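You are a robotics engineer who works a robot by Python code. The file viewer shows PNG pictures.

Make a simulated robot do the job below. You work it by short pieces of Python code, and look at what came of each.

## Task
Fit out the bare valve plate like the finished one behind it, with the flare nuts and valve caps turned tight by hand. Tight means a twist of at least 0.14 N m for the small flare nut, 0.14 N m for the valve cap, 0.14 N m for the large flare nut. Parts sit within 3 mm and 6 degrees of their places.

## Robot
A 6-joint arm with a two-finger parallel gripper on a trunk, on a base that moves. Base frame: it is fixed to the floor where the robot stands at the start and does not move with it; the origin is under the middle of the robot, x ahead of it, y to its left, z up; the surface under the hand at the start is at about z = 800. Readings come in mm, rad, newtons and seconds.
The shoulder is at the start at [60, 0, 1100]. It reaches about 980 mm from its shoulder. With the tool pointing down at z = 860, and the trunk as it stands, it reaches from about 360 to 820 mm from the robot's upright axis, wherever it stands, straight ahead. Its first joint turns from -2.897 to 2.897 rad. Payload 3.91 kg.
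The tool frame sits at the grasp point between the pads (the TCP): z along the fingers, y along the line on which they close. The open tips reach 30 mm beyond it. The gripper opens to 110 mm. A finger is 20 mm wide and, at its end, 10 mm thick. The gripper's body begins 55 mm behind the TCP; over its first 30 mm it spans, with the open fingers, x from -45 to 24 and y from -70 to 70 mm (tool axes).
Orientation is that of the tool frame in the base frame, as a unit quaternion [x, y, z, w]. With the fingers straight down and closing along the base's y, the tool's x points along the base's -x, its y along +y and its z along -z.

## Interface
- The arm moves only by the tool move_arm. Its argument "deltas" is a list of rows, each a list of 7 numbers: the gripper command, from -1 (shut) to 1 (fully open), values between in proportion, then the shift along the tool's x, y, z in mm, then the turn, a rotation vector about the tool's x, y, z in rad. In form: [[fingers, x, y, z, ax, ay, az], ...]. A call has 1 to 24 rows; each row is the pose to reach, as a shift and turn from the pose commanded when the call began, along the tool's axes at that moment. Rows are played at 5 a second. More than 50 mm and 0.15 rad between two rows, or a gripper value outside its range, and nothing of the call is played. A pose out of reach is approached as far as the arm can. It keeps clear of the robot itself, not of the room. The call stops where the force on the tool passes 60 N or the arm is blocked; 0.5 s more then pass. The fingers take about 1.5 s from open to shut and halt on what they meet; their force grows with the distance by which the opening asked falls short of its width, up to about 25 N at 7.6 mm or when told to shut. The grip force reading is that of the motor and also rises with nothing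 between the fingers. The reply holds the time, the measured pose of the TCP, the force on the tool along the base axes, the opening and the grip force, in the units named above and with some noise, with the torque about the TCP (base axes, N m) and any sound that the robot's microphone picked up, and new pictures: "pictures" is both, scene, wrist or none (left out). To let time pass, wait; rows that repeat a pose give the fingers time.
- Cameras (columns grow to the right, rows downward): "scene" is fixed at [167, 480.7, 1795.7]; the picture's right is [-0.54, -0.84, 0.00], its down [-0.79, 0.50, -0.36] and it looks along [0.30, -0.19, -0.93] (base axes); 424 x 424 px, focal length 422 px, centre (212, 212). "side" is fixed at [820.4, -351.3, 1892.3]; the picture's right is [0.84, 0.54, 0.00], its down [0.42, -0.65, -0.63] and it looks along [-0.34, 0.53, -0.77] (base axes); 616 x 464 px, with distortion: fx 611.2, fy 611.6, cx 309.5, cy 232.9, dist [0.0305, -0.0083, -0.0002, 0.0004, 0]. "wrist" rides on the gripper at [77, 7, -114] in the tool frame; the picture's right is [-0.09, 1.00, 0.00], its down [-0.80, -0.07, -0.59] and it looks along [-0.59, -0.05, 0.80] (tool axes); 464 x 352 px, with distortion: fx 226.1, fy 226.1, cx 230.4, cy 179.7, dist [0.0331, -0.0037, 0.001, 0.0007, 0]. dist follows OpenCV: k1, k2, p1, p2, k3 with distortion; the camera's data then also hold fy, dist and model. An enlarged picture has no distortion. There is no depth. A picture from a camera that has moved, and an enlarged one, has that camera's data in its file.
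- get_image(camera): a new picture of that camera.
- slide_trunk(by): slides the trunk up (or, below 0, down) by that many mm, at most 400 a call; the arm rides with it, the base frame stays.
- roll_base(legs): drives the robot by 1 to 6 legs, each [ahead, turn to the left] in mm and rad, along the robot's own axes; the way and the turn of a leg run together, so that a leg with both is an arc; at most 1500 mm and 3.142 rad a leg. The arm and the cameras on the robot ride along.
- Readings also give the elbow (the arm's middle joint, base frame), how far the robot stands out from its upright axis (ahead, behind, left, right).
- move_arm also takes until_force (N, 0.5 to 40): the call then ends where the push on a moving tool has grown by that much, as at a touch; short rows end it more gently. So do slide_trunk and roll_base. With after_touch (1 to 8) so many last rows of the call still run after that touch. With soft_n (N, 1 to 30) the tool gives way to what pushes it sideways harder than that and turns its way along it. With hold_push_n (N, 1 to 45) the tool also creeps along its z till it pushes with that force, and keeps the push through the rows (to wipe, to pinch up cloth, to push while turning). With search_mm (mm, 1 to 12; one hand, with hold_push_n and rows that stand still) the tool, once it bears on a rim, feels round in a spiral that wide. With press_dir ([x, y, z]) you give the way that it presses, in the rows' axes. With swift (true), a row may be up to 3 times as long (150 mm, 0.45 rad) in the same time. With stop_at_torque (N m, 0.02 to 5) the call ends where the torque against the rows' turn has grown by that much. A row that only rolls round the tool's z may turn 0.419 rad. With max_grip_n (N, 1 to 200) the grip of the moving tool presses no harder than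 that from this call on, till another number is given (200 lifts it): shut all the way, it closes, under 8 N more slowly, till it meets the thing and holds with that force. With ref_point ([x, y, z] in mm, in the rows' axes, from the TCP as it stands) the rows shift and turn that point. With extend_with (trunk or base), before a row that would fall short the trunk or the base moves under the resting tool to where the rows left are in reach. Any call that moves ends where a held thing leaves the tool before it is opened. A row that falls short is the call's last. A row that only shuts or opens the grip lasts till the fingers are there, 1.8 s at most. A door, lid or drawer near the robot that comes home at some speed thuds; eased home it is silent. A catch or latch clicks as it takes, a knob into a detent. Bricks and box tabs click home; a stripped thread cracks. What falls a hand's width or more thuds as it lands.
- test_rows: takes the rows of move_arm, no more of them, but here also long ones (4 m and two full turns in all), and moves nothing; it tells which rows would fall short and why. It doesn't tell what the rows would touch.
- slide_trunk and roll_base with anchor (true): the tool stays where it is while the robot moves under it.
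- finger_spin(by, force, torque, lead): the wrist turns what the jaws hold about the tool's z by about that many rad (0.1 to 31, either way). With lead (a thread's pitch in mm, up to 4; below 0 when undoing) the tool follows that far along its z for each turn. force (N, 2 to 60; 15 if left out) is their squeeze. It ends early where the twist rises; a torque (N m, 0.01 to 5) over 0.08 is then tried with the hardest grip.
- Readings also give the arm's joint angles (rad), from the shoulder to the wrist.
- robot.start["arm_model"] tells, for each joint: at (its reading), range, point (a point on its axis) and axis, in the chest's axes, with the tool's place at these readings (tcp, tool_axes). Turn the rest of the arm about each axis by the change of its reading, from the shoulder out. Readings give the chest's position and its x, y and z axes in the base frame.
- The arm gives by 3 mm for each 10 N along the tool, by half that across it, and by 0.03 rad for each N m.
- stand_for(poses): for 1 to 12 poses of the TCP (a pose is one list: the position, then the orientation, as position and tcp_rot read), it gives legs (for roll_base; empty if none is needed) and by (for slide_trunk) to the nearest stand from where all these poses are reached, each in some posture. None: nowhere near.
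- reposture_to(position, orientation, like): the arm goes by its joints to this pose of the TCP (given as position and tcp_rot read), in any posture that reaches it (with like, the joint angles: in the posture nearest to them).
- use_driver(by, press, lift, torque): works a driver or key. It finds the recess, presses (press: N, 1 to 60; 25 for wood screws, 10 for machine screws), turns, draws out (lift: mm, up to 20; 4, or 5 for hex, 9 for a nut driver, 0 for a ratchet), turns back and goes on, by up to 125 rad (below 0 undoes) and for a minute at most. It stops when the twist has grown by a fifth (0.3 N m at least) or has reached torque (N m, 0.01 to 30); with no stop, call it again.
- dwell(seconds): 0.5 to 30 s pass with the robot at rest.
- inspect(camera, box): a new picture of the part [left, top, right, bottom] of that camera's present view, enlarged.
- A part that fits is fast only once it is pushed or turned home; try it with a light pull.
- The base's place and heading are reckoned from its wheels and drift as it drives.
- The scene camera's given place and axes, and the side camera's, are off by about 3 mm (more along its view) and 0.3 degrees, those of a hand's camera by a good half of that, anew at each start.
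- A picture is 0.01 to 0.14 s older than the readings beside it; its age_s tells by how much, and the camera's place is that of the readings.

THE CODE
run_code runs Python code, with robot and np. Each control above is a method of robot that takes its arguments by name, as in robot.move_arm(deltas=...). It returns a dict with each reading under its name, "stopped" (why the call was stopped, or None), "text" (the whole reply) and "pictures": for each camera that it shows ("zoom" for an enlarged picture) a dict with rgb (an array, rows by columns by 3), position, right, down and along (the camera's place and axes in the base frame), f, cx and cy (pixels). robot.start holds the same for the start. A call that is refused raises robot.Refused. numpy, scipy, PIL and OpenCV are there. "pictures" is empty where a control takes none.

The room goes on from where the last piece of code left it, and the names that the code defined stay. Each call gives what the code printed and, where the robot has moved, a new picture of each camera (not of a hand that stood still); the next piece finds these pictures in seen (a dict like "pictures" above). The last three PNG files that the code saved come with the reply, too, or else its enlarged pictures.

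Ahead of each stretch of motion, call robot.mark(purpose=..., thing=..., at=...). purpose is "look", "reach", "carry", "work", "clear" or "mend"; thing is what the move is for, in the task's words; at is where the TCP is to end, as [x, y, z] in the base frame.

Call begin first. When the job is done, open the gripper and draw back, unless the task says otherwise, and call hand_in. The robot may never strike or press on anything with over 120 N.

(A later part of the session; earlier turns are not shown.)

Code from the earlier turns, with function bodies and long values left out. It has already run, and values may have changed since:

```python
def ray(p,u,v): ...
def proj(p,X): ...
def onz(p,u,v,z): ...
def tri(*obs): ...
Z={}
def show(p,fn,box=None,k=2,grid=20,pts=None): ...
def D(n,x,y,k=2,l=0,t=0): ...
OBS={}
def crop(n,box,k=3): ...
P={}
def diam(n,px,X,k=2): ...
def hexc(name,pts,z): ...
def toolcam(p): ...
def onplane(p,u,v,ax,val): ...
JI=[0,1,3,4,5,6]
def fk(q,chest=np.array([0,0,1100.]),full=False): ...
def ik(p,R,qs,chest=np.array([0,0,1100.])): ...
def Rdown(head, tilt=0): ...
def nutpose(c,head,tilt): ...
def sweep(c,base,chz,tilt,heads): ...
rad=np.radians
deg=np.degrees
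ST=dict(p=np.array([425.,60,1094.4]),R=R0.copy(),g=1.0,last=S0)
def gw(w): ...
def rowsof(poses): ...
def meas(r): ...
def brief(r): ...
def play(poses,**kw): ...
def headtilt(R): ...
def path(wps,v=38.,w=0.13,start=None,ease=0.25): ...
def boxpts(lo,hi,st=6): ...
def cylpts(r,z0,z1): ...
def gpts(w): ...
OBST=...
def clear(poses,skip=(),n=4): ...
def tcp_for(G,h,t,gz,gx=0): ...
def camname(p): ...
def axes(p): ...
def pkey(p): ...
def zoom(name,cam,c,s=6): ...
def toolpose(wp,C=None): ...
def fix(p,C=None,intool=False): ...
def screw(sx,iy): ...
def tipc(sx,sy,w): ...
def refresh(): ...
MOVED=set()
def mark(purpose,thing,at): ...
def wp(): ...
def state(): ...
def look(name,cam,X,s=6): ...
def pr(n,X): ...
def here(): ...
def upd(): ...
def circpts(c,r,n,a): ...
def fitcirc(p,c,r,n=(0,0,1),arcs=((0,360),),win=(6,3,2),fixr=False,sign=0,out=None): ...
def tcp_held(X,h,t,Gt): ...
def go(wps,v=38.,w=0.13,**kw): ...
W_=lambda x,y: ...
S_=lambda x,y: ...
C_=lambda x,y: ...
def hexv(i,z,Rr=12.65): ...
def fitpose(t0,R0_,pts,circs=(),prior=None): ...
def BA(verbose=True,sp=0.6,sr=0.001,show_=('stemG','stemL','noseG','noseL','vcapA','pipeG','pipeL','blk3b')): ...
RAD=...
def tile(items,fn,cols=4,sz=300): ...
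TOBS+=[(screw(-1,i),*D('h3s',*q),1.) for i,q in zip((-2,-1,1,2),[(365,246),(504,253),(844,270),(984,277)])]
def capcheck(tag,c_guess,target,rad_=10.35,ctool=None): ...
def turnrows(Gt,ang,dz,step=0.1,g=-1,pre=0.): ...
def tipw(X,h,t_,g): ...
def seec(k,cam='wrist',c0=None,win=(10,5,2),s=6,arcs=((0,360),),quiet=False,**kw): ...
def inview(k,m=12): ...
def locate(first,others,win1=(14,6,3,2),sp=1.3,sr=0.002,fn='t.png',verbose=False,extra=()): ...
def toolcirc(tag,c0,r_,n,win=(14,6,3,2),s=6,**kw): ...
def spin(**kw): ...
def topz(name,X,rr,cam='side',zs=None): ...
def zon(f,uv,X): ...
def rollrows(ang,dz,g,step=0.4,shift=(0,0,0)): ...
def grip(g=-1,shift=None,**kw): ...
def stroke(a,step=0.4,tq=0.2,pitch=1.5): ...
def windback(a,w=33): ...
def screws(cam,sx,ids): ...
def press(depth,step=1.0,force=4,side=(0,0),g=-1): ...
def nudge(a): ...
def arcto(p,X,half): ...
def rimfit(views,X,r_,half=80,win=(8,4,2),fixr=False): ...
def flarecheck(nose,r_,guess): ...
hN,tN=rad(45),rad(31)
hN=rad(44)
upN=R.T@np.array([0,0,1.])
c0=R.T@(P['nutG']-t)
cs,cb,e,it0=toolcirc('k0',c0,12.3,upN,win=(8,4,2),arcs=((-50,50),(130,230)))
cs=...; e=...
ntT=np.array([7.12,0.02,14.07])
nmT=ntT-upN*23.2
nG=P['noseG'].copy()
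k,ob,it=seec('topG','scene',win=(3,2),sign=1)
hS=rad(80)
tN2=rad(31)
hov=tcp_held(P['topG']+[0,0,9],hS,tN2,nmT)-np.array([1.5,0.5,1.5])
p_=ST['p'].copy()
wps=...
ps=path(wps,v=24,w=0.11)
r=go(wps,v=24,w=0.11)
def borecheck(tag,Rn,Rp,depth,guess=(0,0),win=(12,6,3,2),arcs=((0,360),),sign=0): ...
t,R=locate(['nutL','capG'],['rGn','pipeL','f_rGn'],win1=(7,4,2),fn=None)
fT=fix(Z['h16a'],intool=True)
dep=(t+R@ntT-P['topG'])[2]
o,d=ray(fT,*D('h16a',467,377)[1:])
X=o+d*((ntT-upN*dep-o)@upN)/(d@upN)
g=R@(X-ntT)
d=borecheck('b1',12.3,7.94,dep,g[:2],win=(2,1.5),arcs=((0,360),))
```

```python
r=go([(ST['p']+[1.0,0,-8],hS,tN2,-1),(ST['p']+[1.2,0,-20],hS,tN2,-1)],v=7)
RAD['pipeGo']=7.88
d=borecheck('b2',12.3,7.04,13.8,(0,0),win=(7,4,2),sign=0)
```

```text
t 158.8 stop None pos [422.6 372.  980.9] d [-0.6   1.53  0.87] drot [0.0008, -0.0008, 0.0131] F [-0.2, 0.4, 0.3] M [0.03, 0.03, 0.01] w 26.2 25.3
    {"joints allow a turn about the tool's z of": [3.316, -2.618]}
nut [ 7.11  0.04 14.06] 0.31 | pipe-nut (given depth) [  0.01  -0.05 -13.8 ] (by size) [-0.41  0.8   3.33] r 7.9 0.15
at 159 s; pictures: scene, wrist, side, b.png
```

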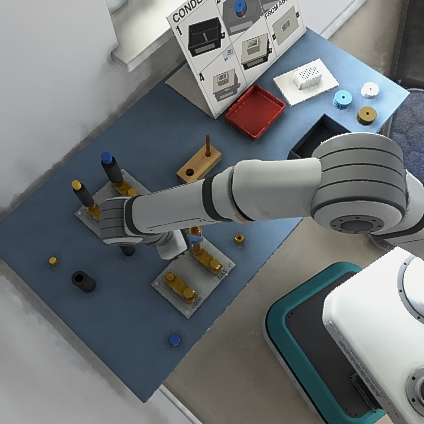

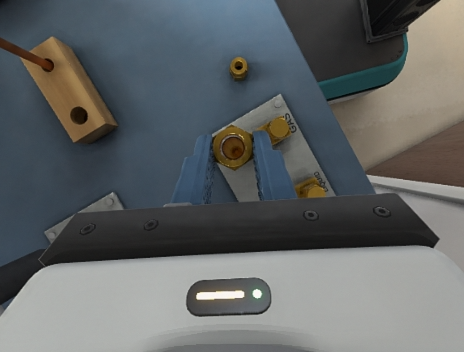

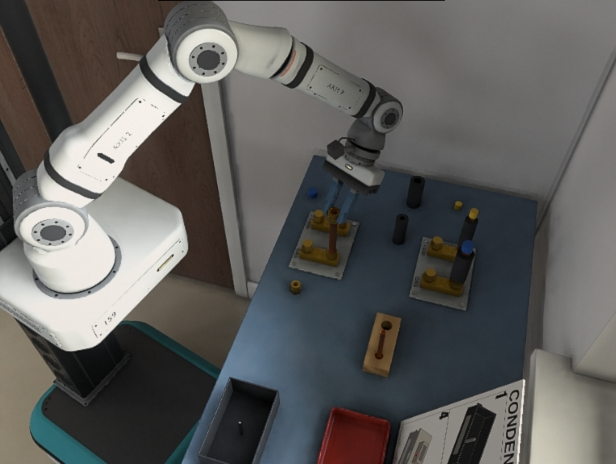

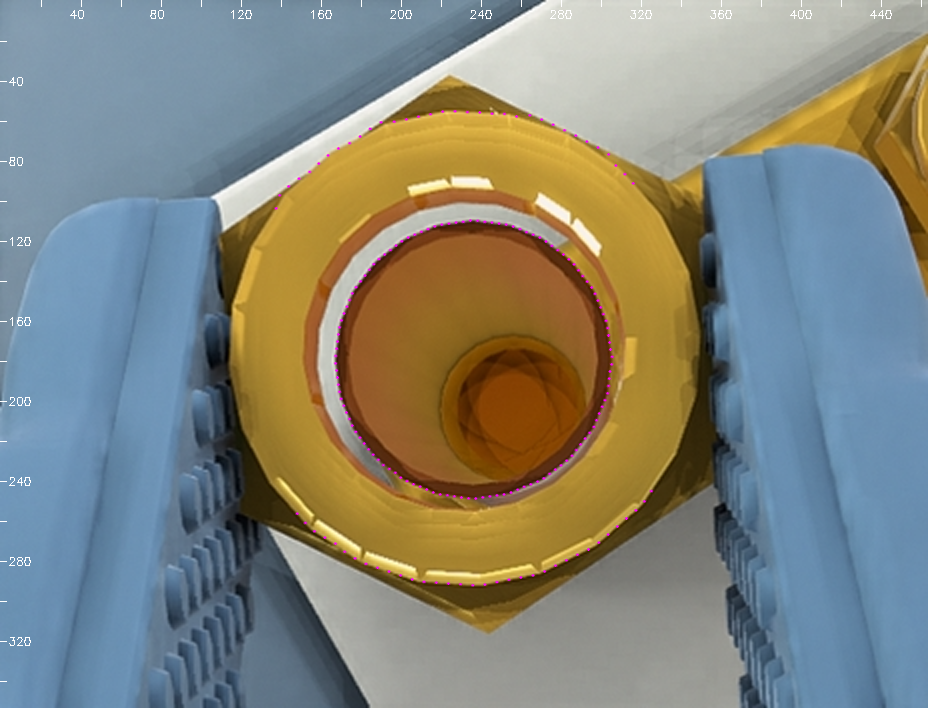

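```python
p_,R_=ST['p'].copy(),ST['R'].copy()
dz=np.r_[2,4.5,7.5,11,15,np.linspace(20,92,17),94]
r=play([(p_+[0,0,-d],R_,-1) for d in dz],until_force=3)
t,R=locate(['nutL','capG'],['rGn','rGf'],win1=(10,5,3,2))
print('mouth - nose',t+R@nmT-P['noseG'],'nut axis',np.round(R@upN,4).tolist())
look('h17s','side',P['noseG']+[0,0,45]); show(Z['h17s'],'h17s.png',pts=[pr('h17s',P['noseG']),pr('h17s',P['topG'])])
```

```text
t 163.9 stop None pos [423.5 371.  889.2] d [0.3  0.53 3.17] drot [-0.0007, -0.002, 0.0135] F [0.1, 0.1, -1.0] M [0.0, 0.01, -0.01] w 26.2 25.4
    {"joints allow a turn about the tool's z of": [3.316, -2.618]}
nutL wrist [0.14 0.35] 9.92 0.2 
capG wrist [0.05 0.4 ] 10.33 0.52 
rGf wrist [-19.77   1.09] 24.06 0.26 REJECTED
mouth - nose [ 1.16 -0.81  7.79] nut axis [-0.0011, -0.0018, 1.0]
at 164 s; pictures: scene, wrist, side, t.png, h17s.png
```

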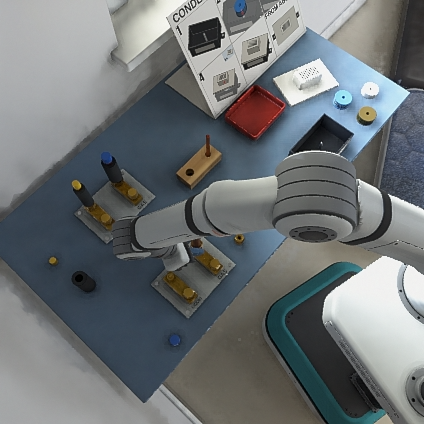

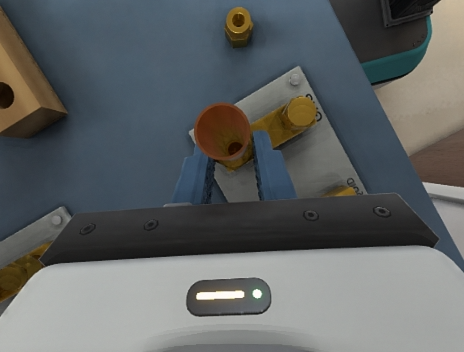

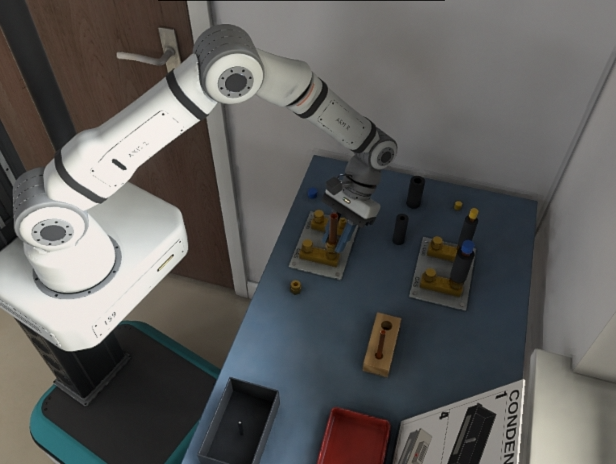

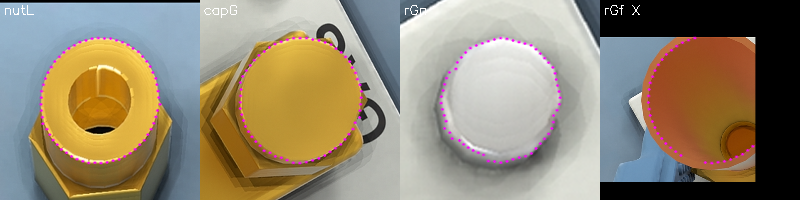

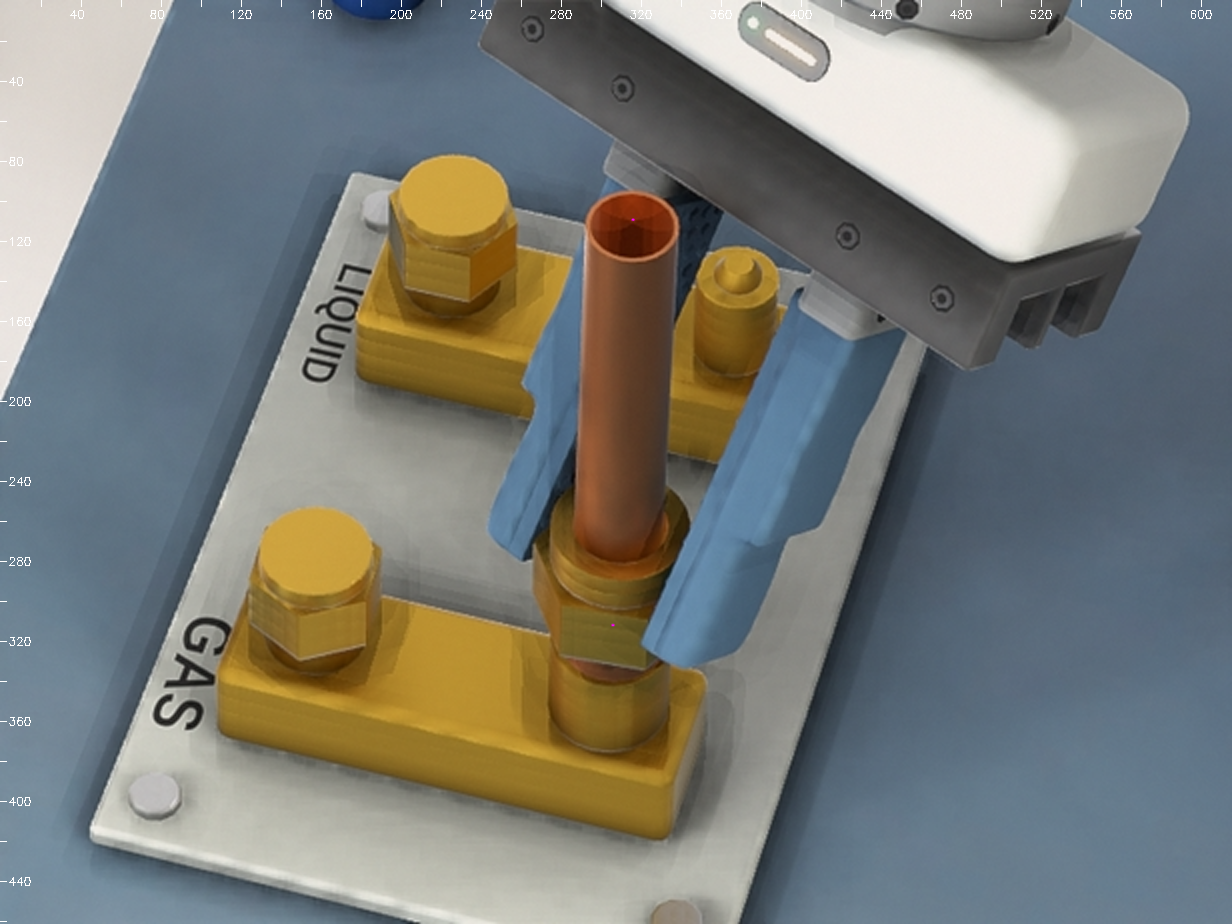

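```python
TOBS+=[(screw(1,i),*D('h17s',*q),1.) for i,q in zip((2,1,-1,-2),[(532,28),(623,88),(847,236),(942,298)])]
BA(False,sp=1.3,sr=0.002); t,R=upd(); d=t+R@nmT-P['noseG']; print(d)
r=go([(ST['p']+[-d[0],-d[1],-7.5],hS,tN2,-1)],v=3,until_force=3)
def nutcheck(nose,first,others):
    t,R=locate(first,others,win1=(10,5,3,2),fn=None); d=t+R@nmT-P[nose]; print('mouth - nose',d,'axis',np.round(R@upN,4).tolist()); return d
d=nutcheck('noseG',['nutL','capG'],['rGn'])
z=look('h18s','side',P['noseG']+[0,0,45]); show(z,'h18s.png',[208,60,408,400],3,pts=[pr('h18s',P['topG'])])
```

```text
[ 1.16 -0.78  7.9 ]
t 165.3 stop None pos [422.3 372.  880.9] d [0.27 0.75 2.37] drot [-0.0007, -0.002, 0.0135] F [-0.1, -0.2, 0.3] M [0.01, -0.01, -0.02] w 26.2 24.8
    {"joints allow a turn about the tool's z of": [3.316, -2.618]}
nutL wrist [0.14 0.15] 9.89 0.2 
capG wrist [ 0.12 -0.11] 10.31 0.54 
mouth - nose [-0.26  0.71  0.62] axis [-0.0014, -0.0034, 1.0]
at 165 s; pictures: scene, wrist, side, h18s.png
```

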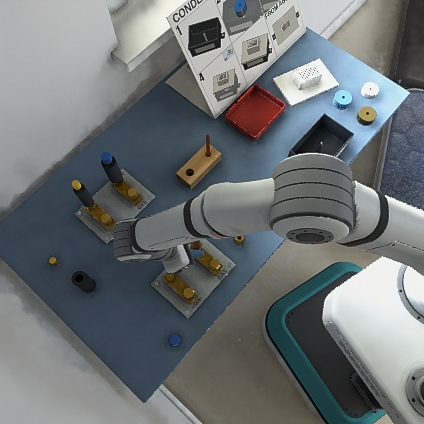

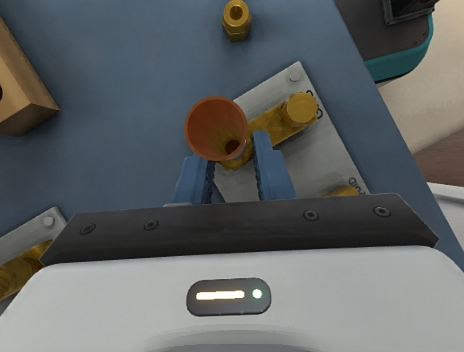

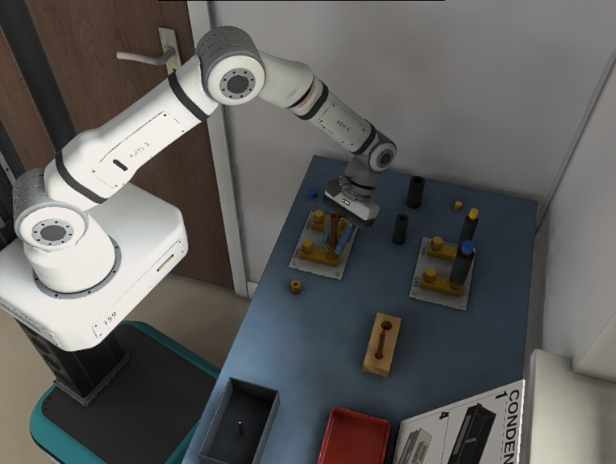

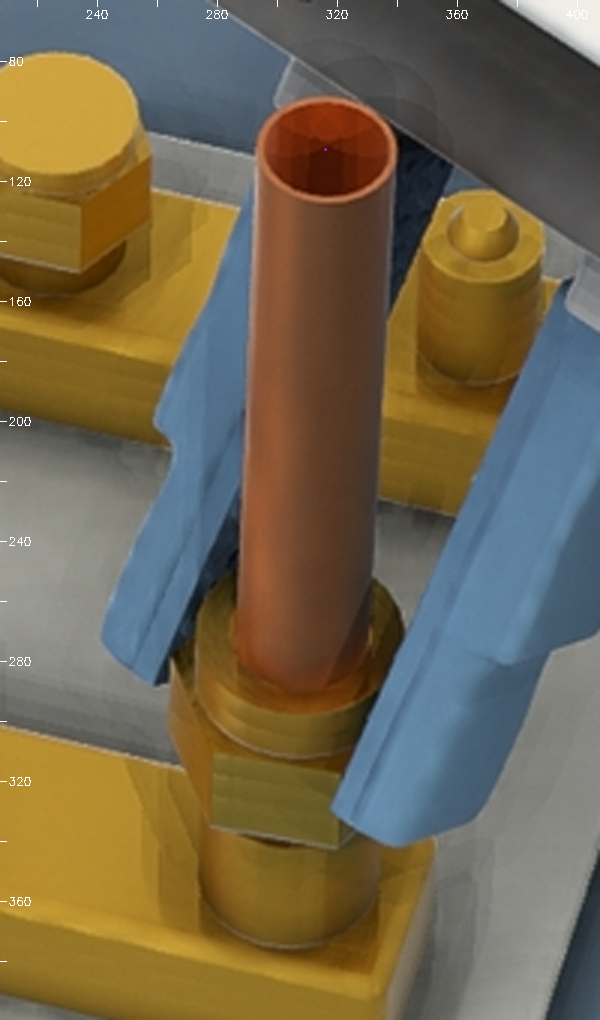

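```python
r,went=press(16,1.0,4,side=(0.2,-0.5))
d=nutcheck('noseG',['nutL','capG'],['rGn'])
z=look('h18s','side',P['noseG']+[0,0,45]); show(z,'h18s.png',[208,60,408,400],3,pts=[pr('h18s',P['topG'])])
```

```text
t 167.9 stop stopped in row 10: the force on the tool changed by as much as was asked; the commanded pose now lies on the row's line, as far along as the tool got pos [423.1 369.7 872.7] d [0. 0. 0.] drot [0.0, 0.0, 0.0] F [-0.4, -0.7, 1.9] M [-0.01, 0.0, -0.02] w 26.2 24.7
    {"joints allow a turn about the tool's z of": [3.316, -2.618], 'stopped in row 10': "the force on the tool changed by as much as was asked; the commanded pose now lies on the row's line, as far along as the tool got"}
  went down 8.2
capG wrist [ 0.76 -0.15] 10.3 0.61 
mouth - nose [-0.11 -0.05 -7.99] axis [-0.001, -0.0023, 1.0]
at 168 s; pictures: scene, wrist, side, h18s.png
```

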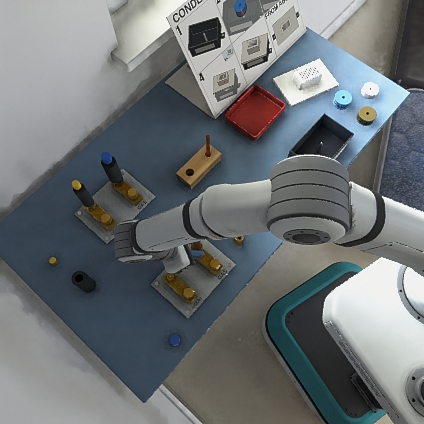

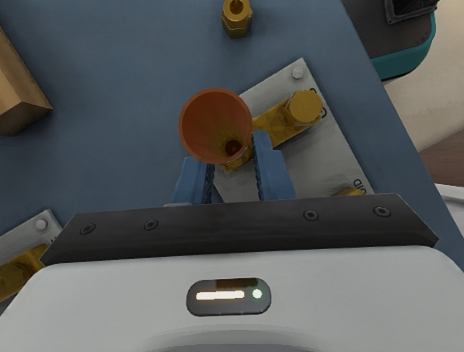

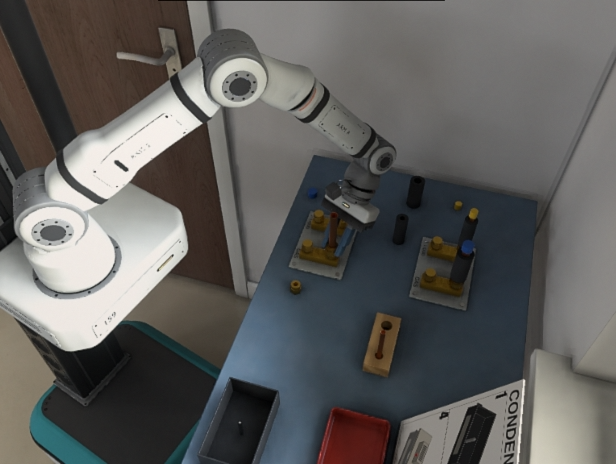

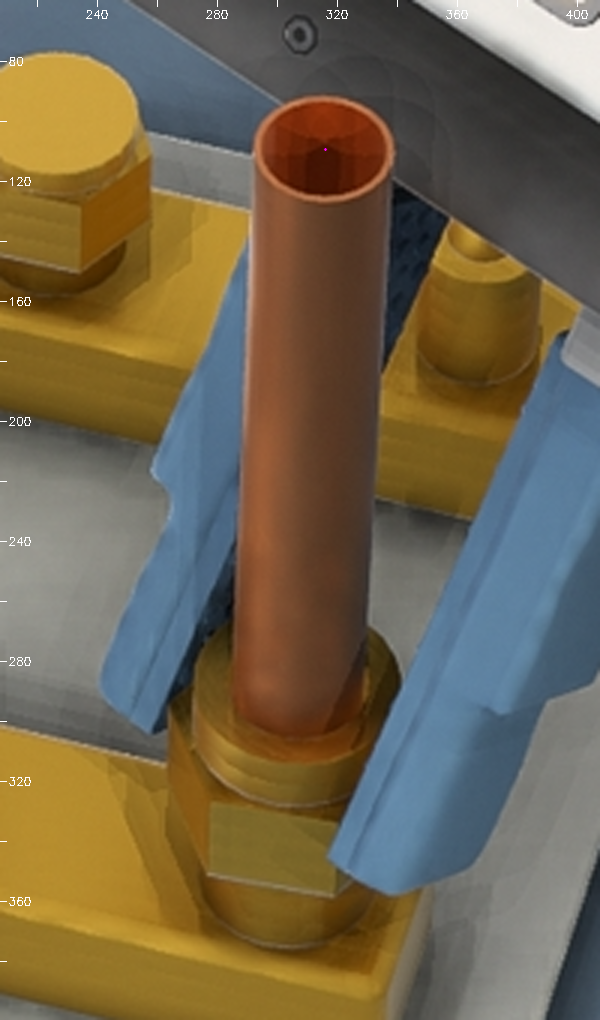

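```python
q=np.array(ST['last']['joint angles']); c=ST['p']+ST['R']@nmT
for rng in (range(80,-126,-10),range(80,216,10)):
    q=np.array(ST['last']['joint angles'])
    for h in rng:
        b=Rdown(rad(h),tN2); a=c-[0,0,6.5]-b@nmT; q,e=ik(a,b,q)
        if h%30==20 or abs(h-45)>145: print(h,q[JI],clear([(a,b,gw(40))],skip=['noseG','pipeG2'],n=3))
z=look('fn','side',P['f_slvG']-[0,0,85]); show(z,'fn.png',[228,151,388,311],5,10)
```

```text
80 [-0.9   0.95  1.52 -0.27  1.18 -0.33] [('fing:stemG', 10.3), ('body:pipeG2', 12.7), ('fing:table', 33.0)]
50 [-0.8   0.98  1.44 -0.04  1.26 -0.05] [('body:pipeG2', 12.2), ('fing:stemG', 21.6), ('fing:table', 33.0)]
20 [-0.7   0.96  1.48  0.19  1.22  0.24] [('body:pipeG2', 12.0), ('fing:table', 33.0), ('fing:stemG', 33.7)]
-10 [-0.62  0.9   1.62  0.43  1.06  0.49] [('body:pipeG2', 12.0), ('fing:stemG', 25.3), ('fing:table', 33.0)]
-40 [-0.56  0.82  1.81  0.72  0.83  0.67] [('fing:stemG', 12.0), ('body:pipeG2', 12.4), ('fing:table', 33.0)]
-70 [-0.55  0.74  2.02  1.16  0.58  0.72] [('fing:stemG', 11.5), ('body:pipeG2', 12.9), ('fing:table', 33.0)]
-100 [-0.62  0.68  2.19  1.91  0.39  0.5 ] [('fing:stemG', 7.4), ('body:pipeG2', 13.6), ('fing:table', 33.0)]
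-110 [-0.66  0.67  2.23  2.24  0.36  0.37] [('fing:stemG', 7.1), ('body:pipeG2', 13.8), ('fing:table', 33.0)]
-120 [-0.7   0.66  2.26  2.59  0.34  0.22] [('fing:stemG', 8.3), ('body:pipeG2', 14.0), ('fing:table', 33.0)]
80 [-0.9   0.95  1.52 -0.27  1.18 -0.33] [('fing:stemG', 10.3), ('body:pipeG2', 12.7), ('fing:table', 33.0)]
110 [-0.97  0.88  1.68 -0.52  0.99 -0.57] [('fing:stemG', 11.5), ('body:pipeG2', 13.3), ('fing:table', 33.0)]
140 [-1.02  0.79  1.89 -0.85  0.75 -0.71] [('fing:stemG', 7.0), ('body:pipeG2', 13.9), ('fing:table', 33.0)]
170 [-1.    0.72  2.09 -1.37  0.51 -0.68] [('body:pipeG2', 14.4), ('fing:stemG', 15.2), ('fing:table', 33.0)]
200 [-0.91  0.67  2.23 -2.25  0.36 -0.37] [('body:pipeG2', 14.5), ('fing:stemG', 23.5), ('fing:table', 33.0)]
210 [-0.86  0.66  2.26 -2.61  0.34 -0.22] [('body:pipeG2', 14.4), ('fing:stemG', 19.4), ('fing:table', 33.0)]
at 168 s; pictures: fn.png
```

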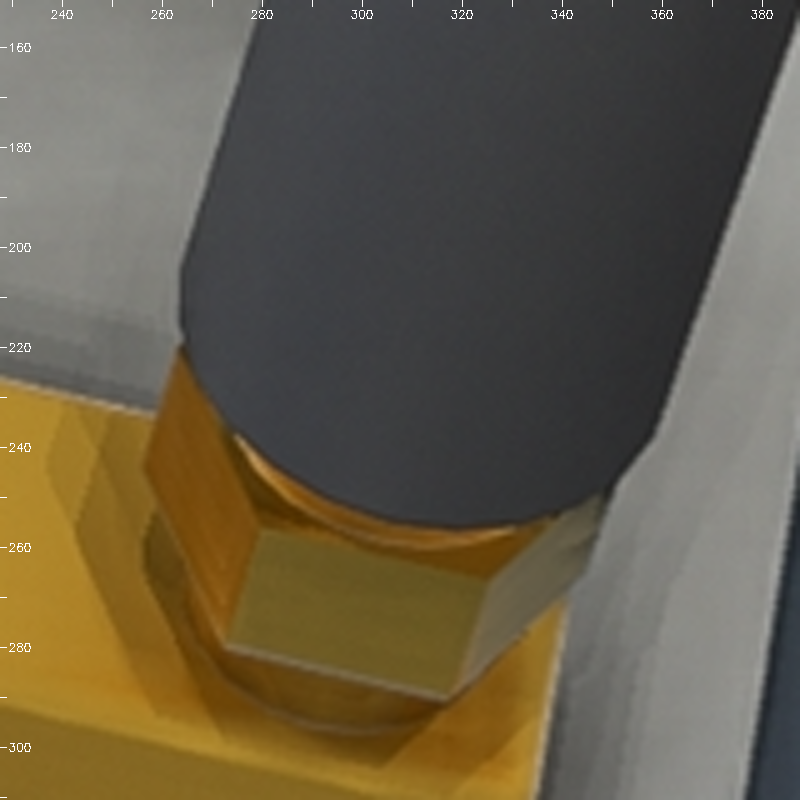

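```python
def oncyl(f,uv,c,rr):
    o,d=ray(f,*uv); a=d[:2]@d[:2]; b=(o-c)[:2]@d[:2]; k=(o-c)[:2]@(o-c)[:2]-rr*rr; s=(-b-np.sqrt(max(b*b-a*k,0)))/a; return o+s*d
sh=(P['f_capG']-P['capG']+P['f_capL']-P['capL'])/2; print('shift',sh,P['noseG']+sh,P['f_slvG'])
for q in [(226,645),(448,700)]: print('model mouth',oncyl(fix(Z['fn']),D('fn',*q,5,228,151)[1:],P['noseG']+sh,15.58)[2]-P['noseG'][2]-sh[2])
for q in [(211,875),(335,896)]: print('my mouth',oncyl(fix(Z['h18s']),D('h18s',*q,3,208,60)[1:],P['noseG'],15.58)[2]-P['noseG'][2])
def sweep(ang,dz,g=-1,step=0.147,pre=0.,first=None,**kw):
    h0=ST['h']; ncall=int(np.ceil((abs(ang)/step+1+(first is not None))/24)); r=None
    for i in range(ncall):
        ps=turnrows(nmT,ang/ncall,dz/ncall,step,g,pre if i==0 else 0)
        if first is not None and i==0: ps=[first]+ps
        r=play(ps,**kw)
        if r['stopped']: break
    h=headtilt(ST['R'])[0]; tgt=h0+ang*(i+(0.5 if r['stopped'] else 1))/ncall; ST['h']=h+2*np.pi*np.round((tgt-h)/(2*np.pi)); print('  turned',round(deg(ST['h']-h0)),'heading',round(deg(ST['h']),1)); return r
mark('work','large flare nut',ST['p']+[0,0,-6])
r=sweep(rad(-180),-0.75,pre=0.5,stop_at_torque=0.3)
d=nutcheck('noseG',['capG','capL'],['noseL','rLf','rGf','rLn'])
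```

```text
shift [258.72  74.92  -0.36] [679.91 432.79 849.4 ] [679.93 432.54 936.51]
model mouth -13.229575588030514
model mouth -13.438796087308504
my mouth -7.9206226165457565
my mouth -8.092802525736602
t 172.9 stop None pos [418.6 345.9 872. ] d [1.03 1.33 2.92] drot [0.0033, -0.0045, 0.0044] F [1.5, 2.5, 0.3] M [0.03, -0.03, -0.02] w 26.2 25.0
    {"joints allow a turn about the tool's z of": [2.443, -3.491]}
  turned -180 heading -100.0
capG wrist [-0.    0.33] 10.28 0.41 
capL wrist [ 0.46 -0.57] 10.24 0.59 
rGf wrist [-0.2  0.2] 5.05 0.0 REJECTED
rLn failed
mouth - nose [ 0.05 -0.22 -8.34] axis [-0.0016, -0.0008, 1.0]
at 173 s; pictures: scene, wrist, side, 679_zoom.png, 683_zoom.png, 686_zoom.png
```

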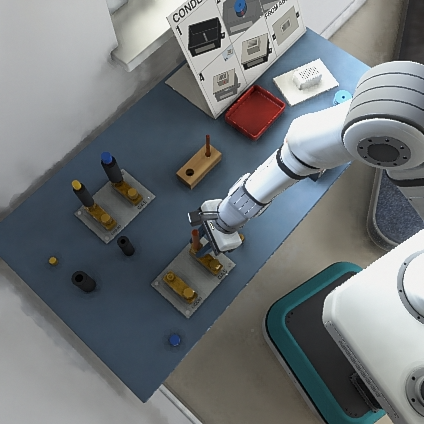

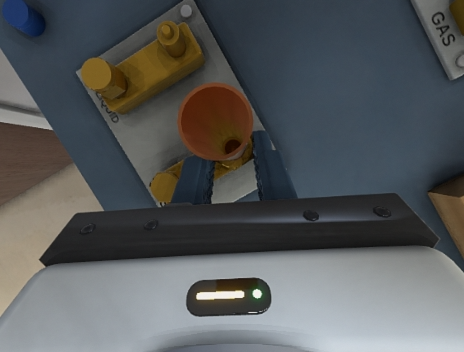

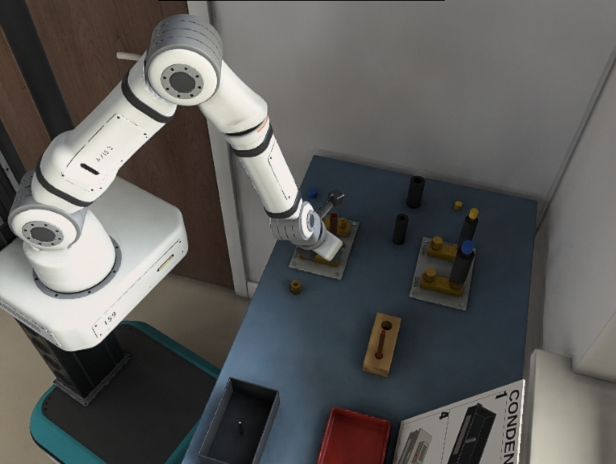

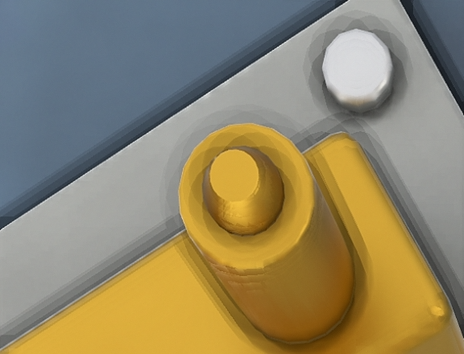

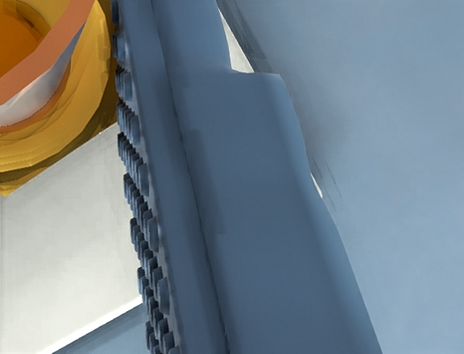

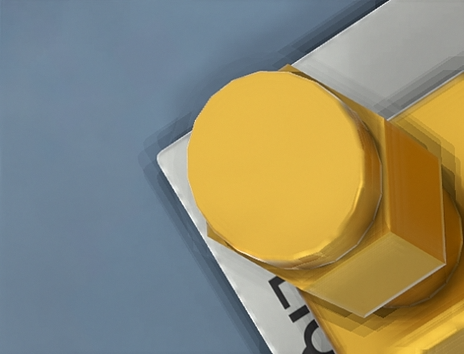

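```python
g40=gw(40)
r=sweep(rad(300),-0.3,g=g40,first=(ST['p'],ST['R'],g40))
d=nutcheck('noseG',['noseL','rGf'],['rLf','capL','nutL','f_rGn'])
z=look('h19s','side',P['noseG']+[0,0,45]); show(z,'h19s.png',[188,160,428,400],4,pts=[pr('h19s',P['topG'])])
zoom('h19a','wrist',(230,140),3); show(Z['h19a'],'h19a.png')
```

```text
t 177.6 stop None pos [428.7 368.2 871.4] d [0.23 0.37 2.47] drot [-0.0007, 0.0001, 0.0065] F [-0.1, -0.4, 0.2] M [-0.01, 0.02, 0.01] w 40.3 0.0
    {"joints allow a turn about the tool's z of": [2.967, -2.967]}
t 181.7 stop None pos [408.3 353.5 871.4] d [0.9  0.37 2.62] drot [-0.0044, 0.003, 0.0111] F [-0.9, 0.5, -0.4] M [-0.01, 0.01, -0.02] w 40.3 0.0
    {"joints allow a turn about the tool's z of": [3.316, -2.618]}
  turned 300 heading 200.0
noseL wrist [-0.43 -0.35] 2.74 0.09 
rGf wrist [-0.71 -0.43] 4.82 0.45 
mouth - nose [-0.34 -1.   -8.51] axis [0.0014, 0.0042, 1.0]
at 182 s; pictures: scene, wrist, side, h19s.png, h19a.png
```

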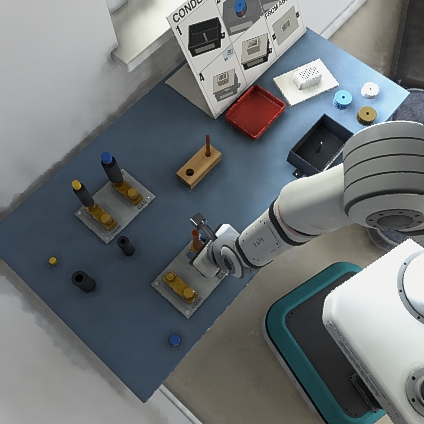

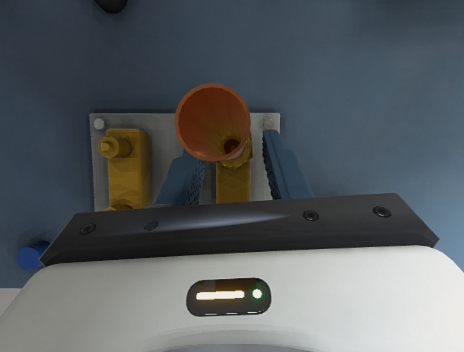

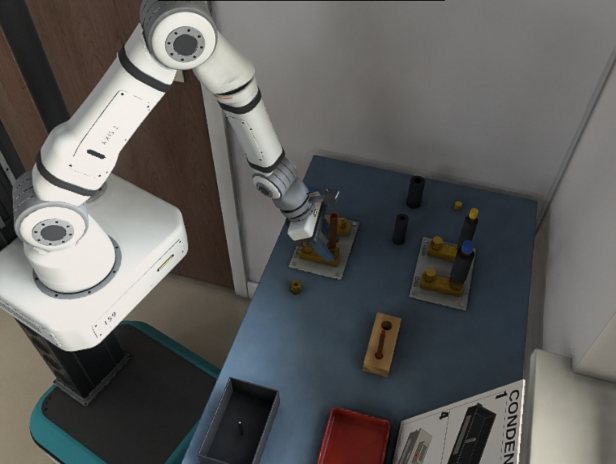

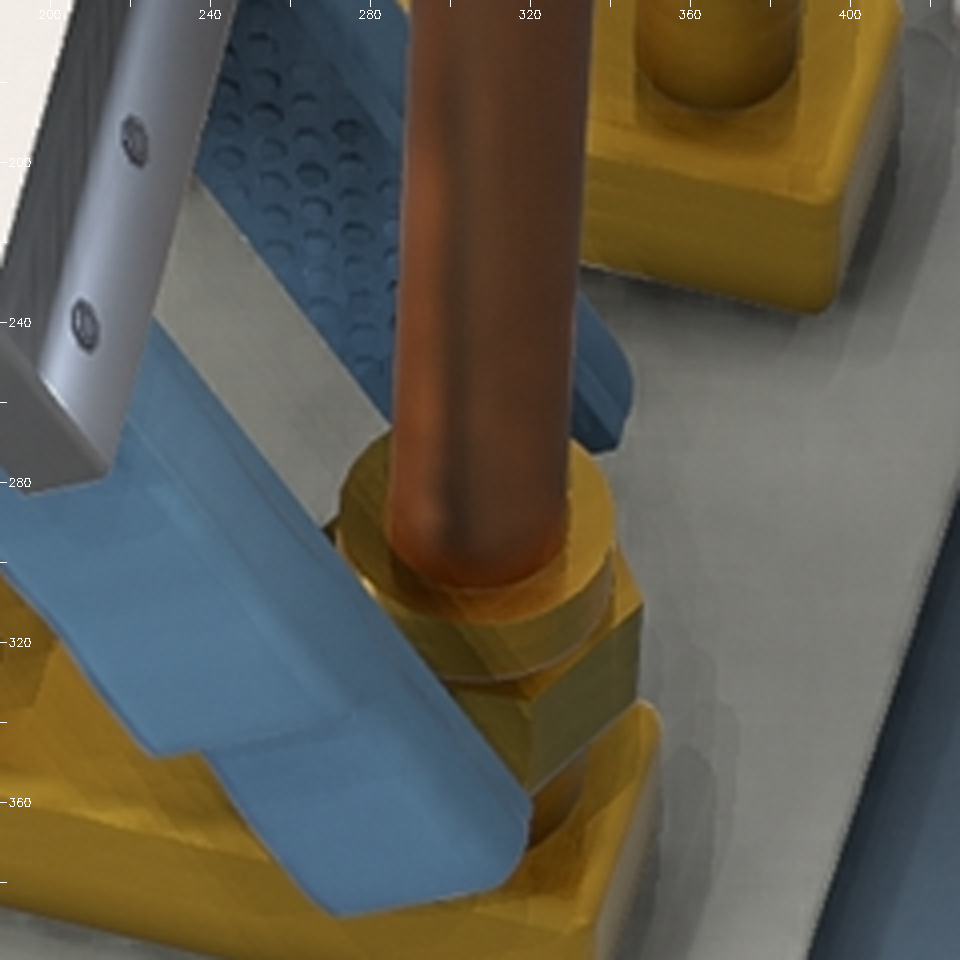

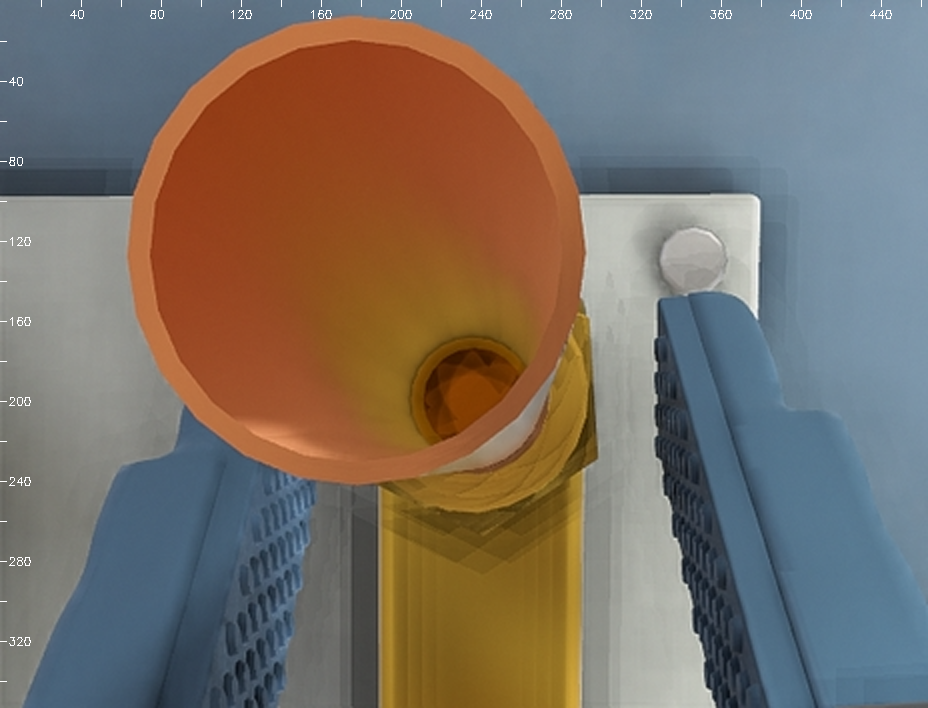

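```python
for q in [(531,792),(531,695)]: X=oncyl(fix(Z['h19s']),D('h19s',*q,4,188,160)[1:],P['noseG'],15.58)-P['noseG']; print('corner',X[2],deg(np.arctan2(X[1],X[0]))%60)
r=grip(shift=np.array([0.2,0.8,-0.3]))
r=sweep(rad(-300),-1.4,stop_at_torque=0.3)
d=nutcheck('noseG',['capL','noseL'],['rLf'])
```

```text
corner -7.840925797514842 21.86552794319978
corner 6.670875023471012 19.96289545832702
t 182.6 stop None pos [408.  353.7 870.8] d [ 0.4  -0.23  2.32] drot [-0.0037, -0.0008, 0.0109] F [0.5, 0.4, -0.1] M [0.07, 0.04, -0.02] w 26.4 24.7
    {"joints allow a turn about the tool's z of": [3.316, -2.618]}
t 186.7 stop None pos [428.5 368.5 870.4] d [-0.17 -0.13  2.62] drot [-0.0035, 0.0042, 0.0116] F [2.3, -3.0, 0.4] M [-0.02, -0.03, 0.06] w 26.3 25.0
    {"joints allow a turn about the tool's z of": [2.967, -2.967]}
t 190.9 stop None pos [417.8 345.6 868.2] d [0.03 0.23 1.12] drot [-0.0039, 0.0007, 0.0145] F [-1.3, -0.2, -0.8] M [0.15, -0.11, 0.05] w 26.3 24.4
    {"joints allow a turn about the tool's z of": [2.443, -3.491]}
  turned -300 heading -100.0
capL wrist [ 0.3  -0.23] 10.27 0.48 
noseL wrist [-0.19 -0.44] 2.71 0.08 
mouth - nose [ -0.02  -0.01 -10.33] axis [0.0009, 0.003, 1.0]
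at 191 s; pictures: scene, wrist, side, 713_zoom.png, 716_zoom.png
```

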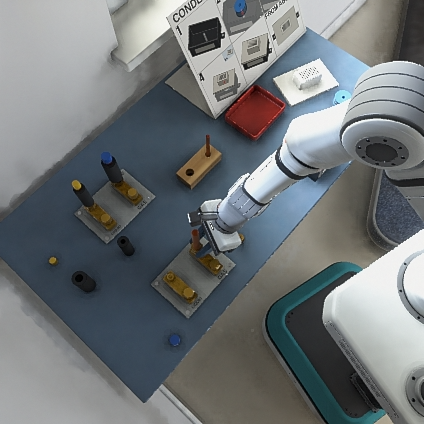

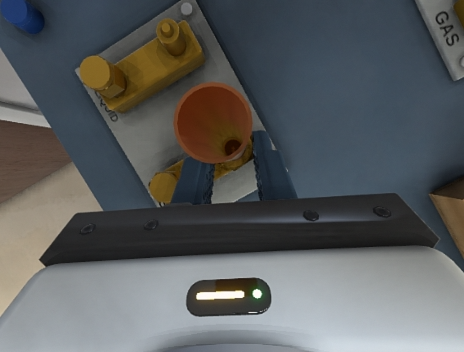

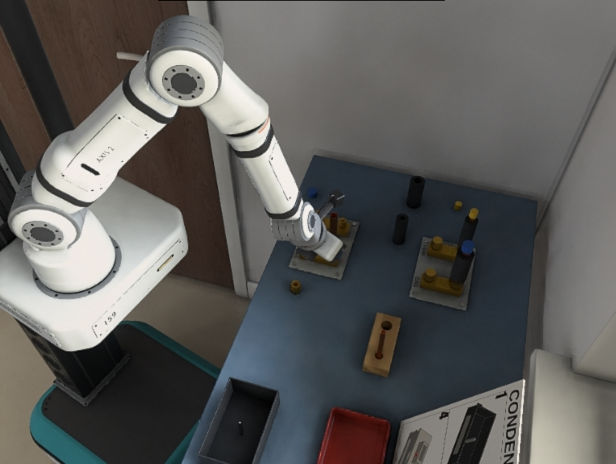

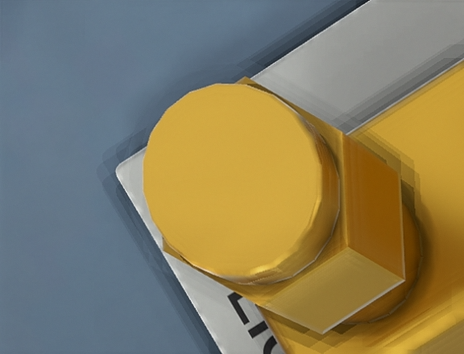

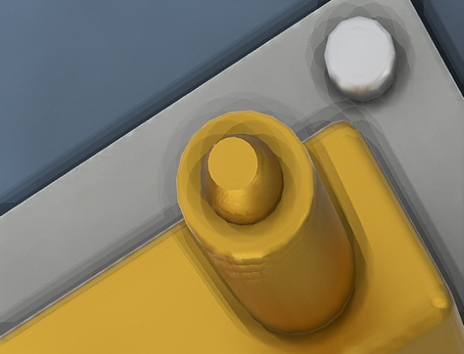

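```python
r=sweep(rad(300),0,g=g40,first=(ST['p'],ST['R'],g40))
d=nutcheck('noseG',['noseL','rGf'],['rLf'])
def nuttop(tag,nose,z0,rr):
    z=look(tag,'side',P[nose]+[0,0,45]); f=fix(z); X=P[nose]+[0,0,z0]; o=[]
    c,r_,e=fitcirc(f,X,rr,arcs=((-90,40),),win=(4,2),out=o,fixr=True); print('nut top',zon(f,proj(f,c),X)-P[nose],e); return z,o
z,o=nuttop('h20s','noseG',13.2,12.3)
f=fix(Z['h19s']); X=P['noseG']+[0,0,14.7]; c,r_,e=fitcirc(f,X,12.3,arcs=((-90,40),),win=(4,2),fixr=True); print('before',zon(f,proj(f,c),X)-P['noseG'],e)
show(z,'h20s.png',[188,160,428,400],4,pts=o)
```

```text
t 195.6 stop None pos [428.7 369.2 869.1] d [0.03 0.57 2.02] drot [0.0011, 0.0009, 0.006] F [0.6, -1.0, 0.1] M [-0.05, 0.01, -0.02] w 40.4 0.0
    {"joints allow a turn about the tool's z of": [2.967, -2.967]}
t 199.7 stop None pos [407.8 354.1 868.7] d [0.2  0.17 1.62] drot [-0.001, -0.0023, 0.0094] F [-0.3, -0.6, 0.3] M [-0.01, 0.01, 0.02] w 40.4 0.2
    {"joints allow a turn about the tool's z of": [3.316, -2.618]}
  turned 300 heading 200.0
noseL wrist [-0.54  0.69] 2.74 0.11 
rGf wrist [-0.68  0.81] 4.81 0.34 
mouth - nose [  0.19  -0.55 -11.3 ] axis [-0.0012, 0.0026, 1.0]
nut top [-0.04 -0.02 12.36] 0.27
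before [-0.08 -0.04 13.53] 0.24
at 200 s; pictures: scene, wrist, side, h20s.png
```

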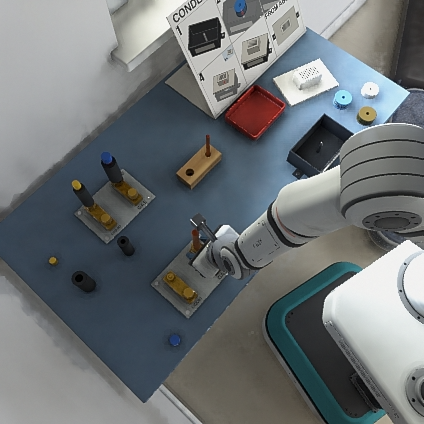

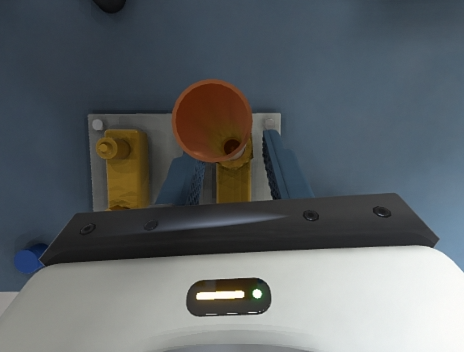

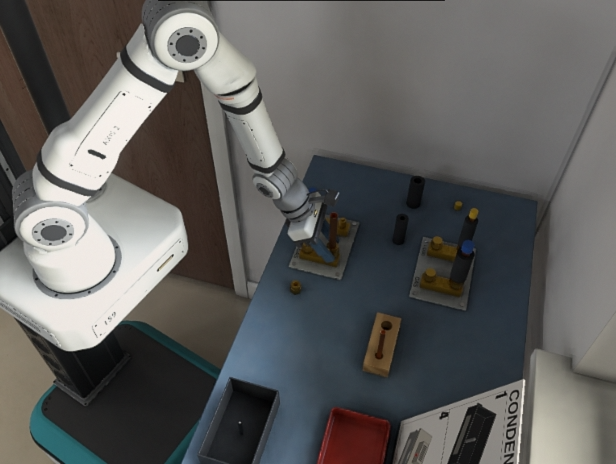

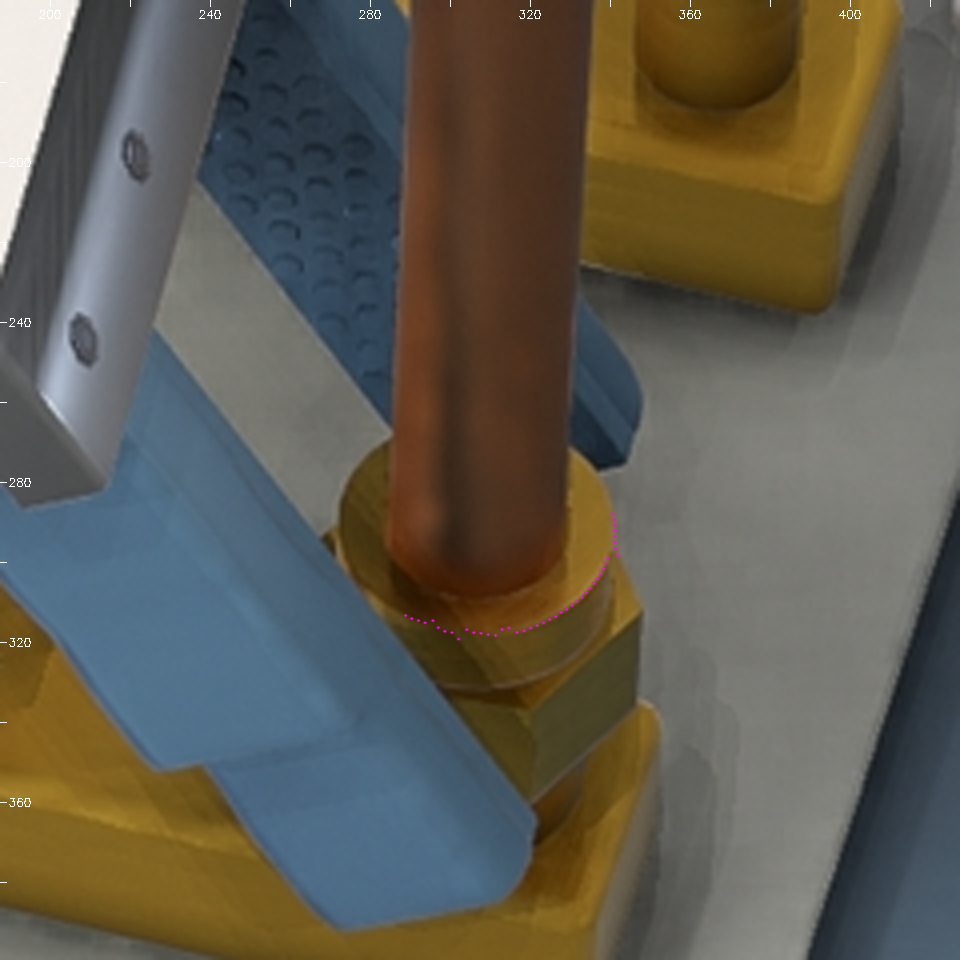

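```python
r=grip(shift=np.array([-0.1,0.4,0.3]))
r=sweep(rad(-306),-1.25,stop_at_torque=0.25)
if not r['stopped']:
    r=sweep(rad(300),0,g=g40,first=(ST['p'],ST['R'],g40))
    d=nutcheck('noseG',['noseL','rGf'],[])
    z,o=nuttop('h20s','noseG',11.2,12.3); show(z,'h20s.png',[188,160,428,400],4,pts=o)
```

```text
t 200.6 stop None pos [408.2 354.9 869.6] d [0.7  0.57 2.22] drot [-0.0023, -0.0026, 0.007] F [0.8, -3.7, 0.9] M [-0.04, -0.02, 0.0] w 26.1 25.6
    {"joints allow a turn about the tool's z of": [3.316, -2.618]}
t 205.0 stop None pos [429.7 368.3 869.1] d [ 0.61 -0.27  2.34] drot [-0.0018, 0.0043, 0.0042] F [2.0, -4.9, 0.8] M [-0.19, 0.03, 0.09] w 26.1 25.1
    {"joints allow a turn about the tool's z of": [2.967, -2.967]}
t 209.4 stop None pos [418.5 344.7 867.7] d [ 2.19 -1.38  1.57] drot [-0.0004, 0.0007, 0.0114] F [-0.8, -0.2, 0.6] M [0.01, -0.01, 0.0] w 26.1 25.2
    {"joints allow a turn about the tool's z of": [2.443, -3.491]}
  turned -306 heading -106.0
t 214.0 stop None pos [429.6 367.9 867.2] d [ 0.02 -0.18  1.07] drot [-0.0025, 0.0014, 0.0164] F [-0.2, 0.0, 0.6] M [-0.01, -0.01, -0.02] w 40.2 0.1
    {"joints allow a turn about the tool's z of": [2.967, -2.967]}
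t 218.4 stop None pos [406.3 356.  868.1] d [-0.79  0.34  1.97] drot [0.0006, 0.0023, 0.0078] F [0.3, -0.6, -0.8] M [0.01, 0.01, 0.01] w 40.2 0.1
    {"joints allow a turn about the tool's z of": [3.491, -2.443]}
  turned 300 heading 194.0
noseL wrist [ 0.   -1.49] 2.72 0.1 
rGf wrist [-0.35 -1.06] 4.76 0.3 
mouth - nose [ -0.15   0.79 -12.49] axis [0.0028, -0.0003, 1.0]
nut top [-0.09 -0.05 11.05] 0.3
at 218 s; pictures: scene, wrist, side, h20s.png
```

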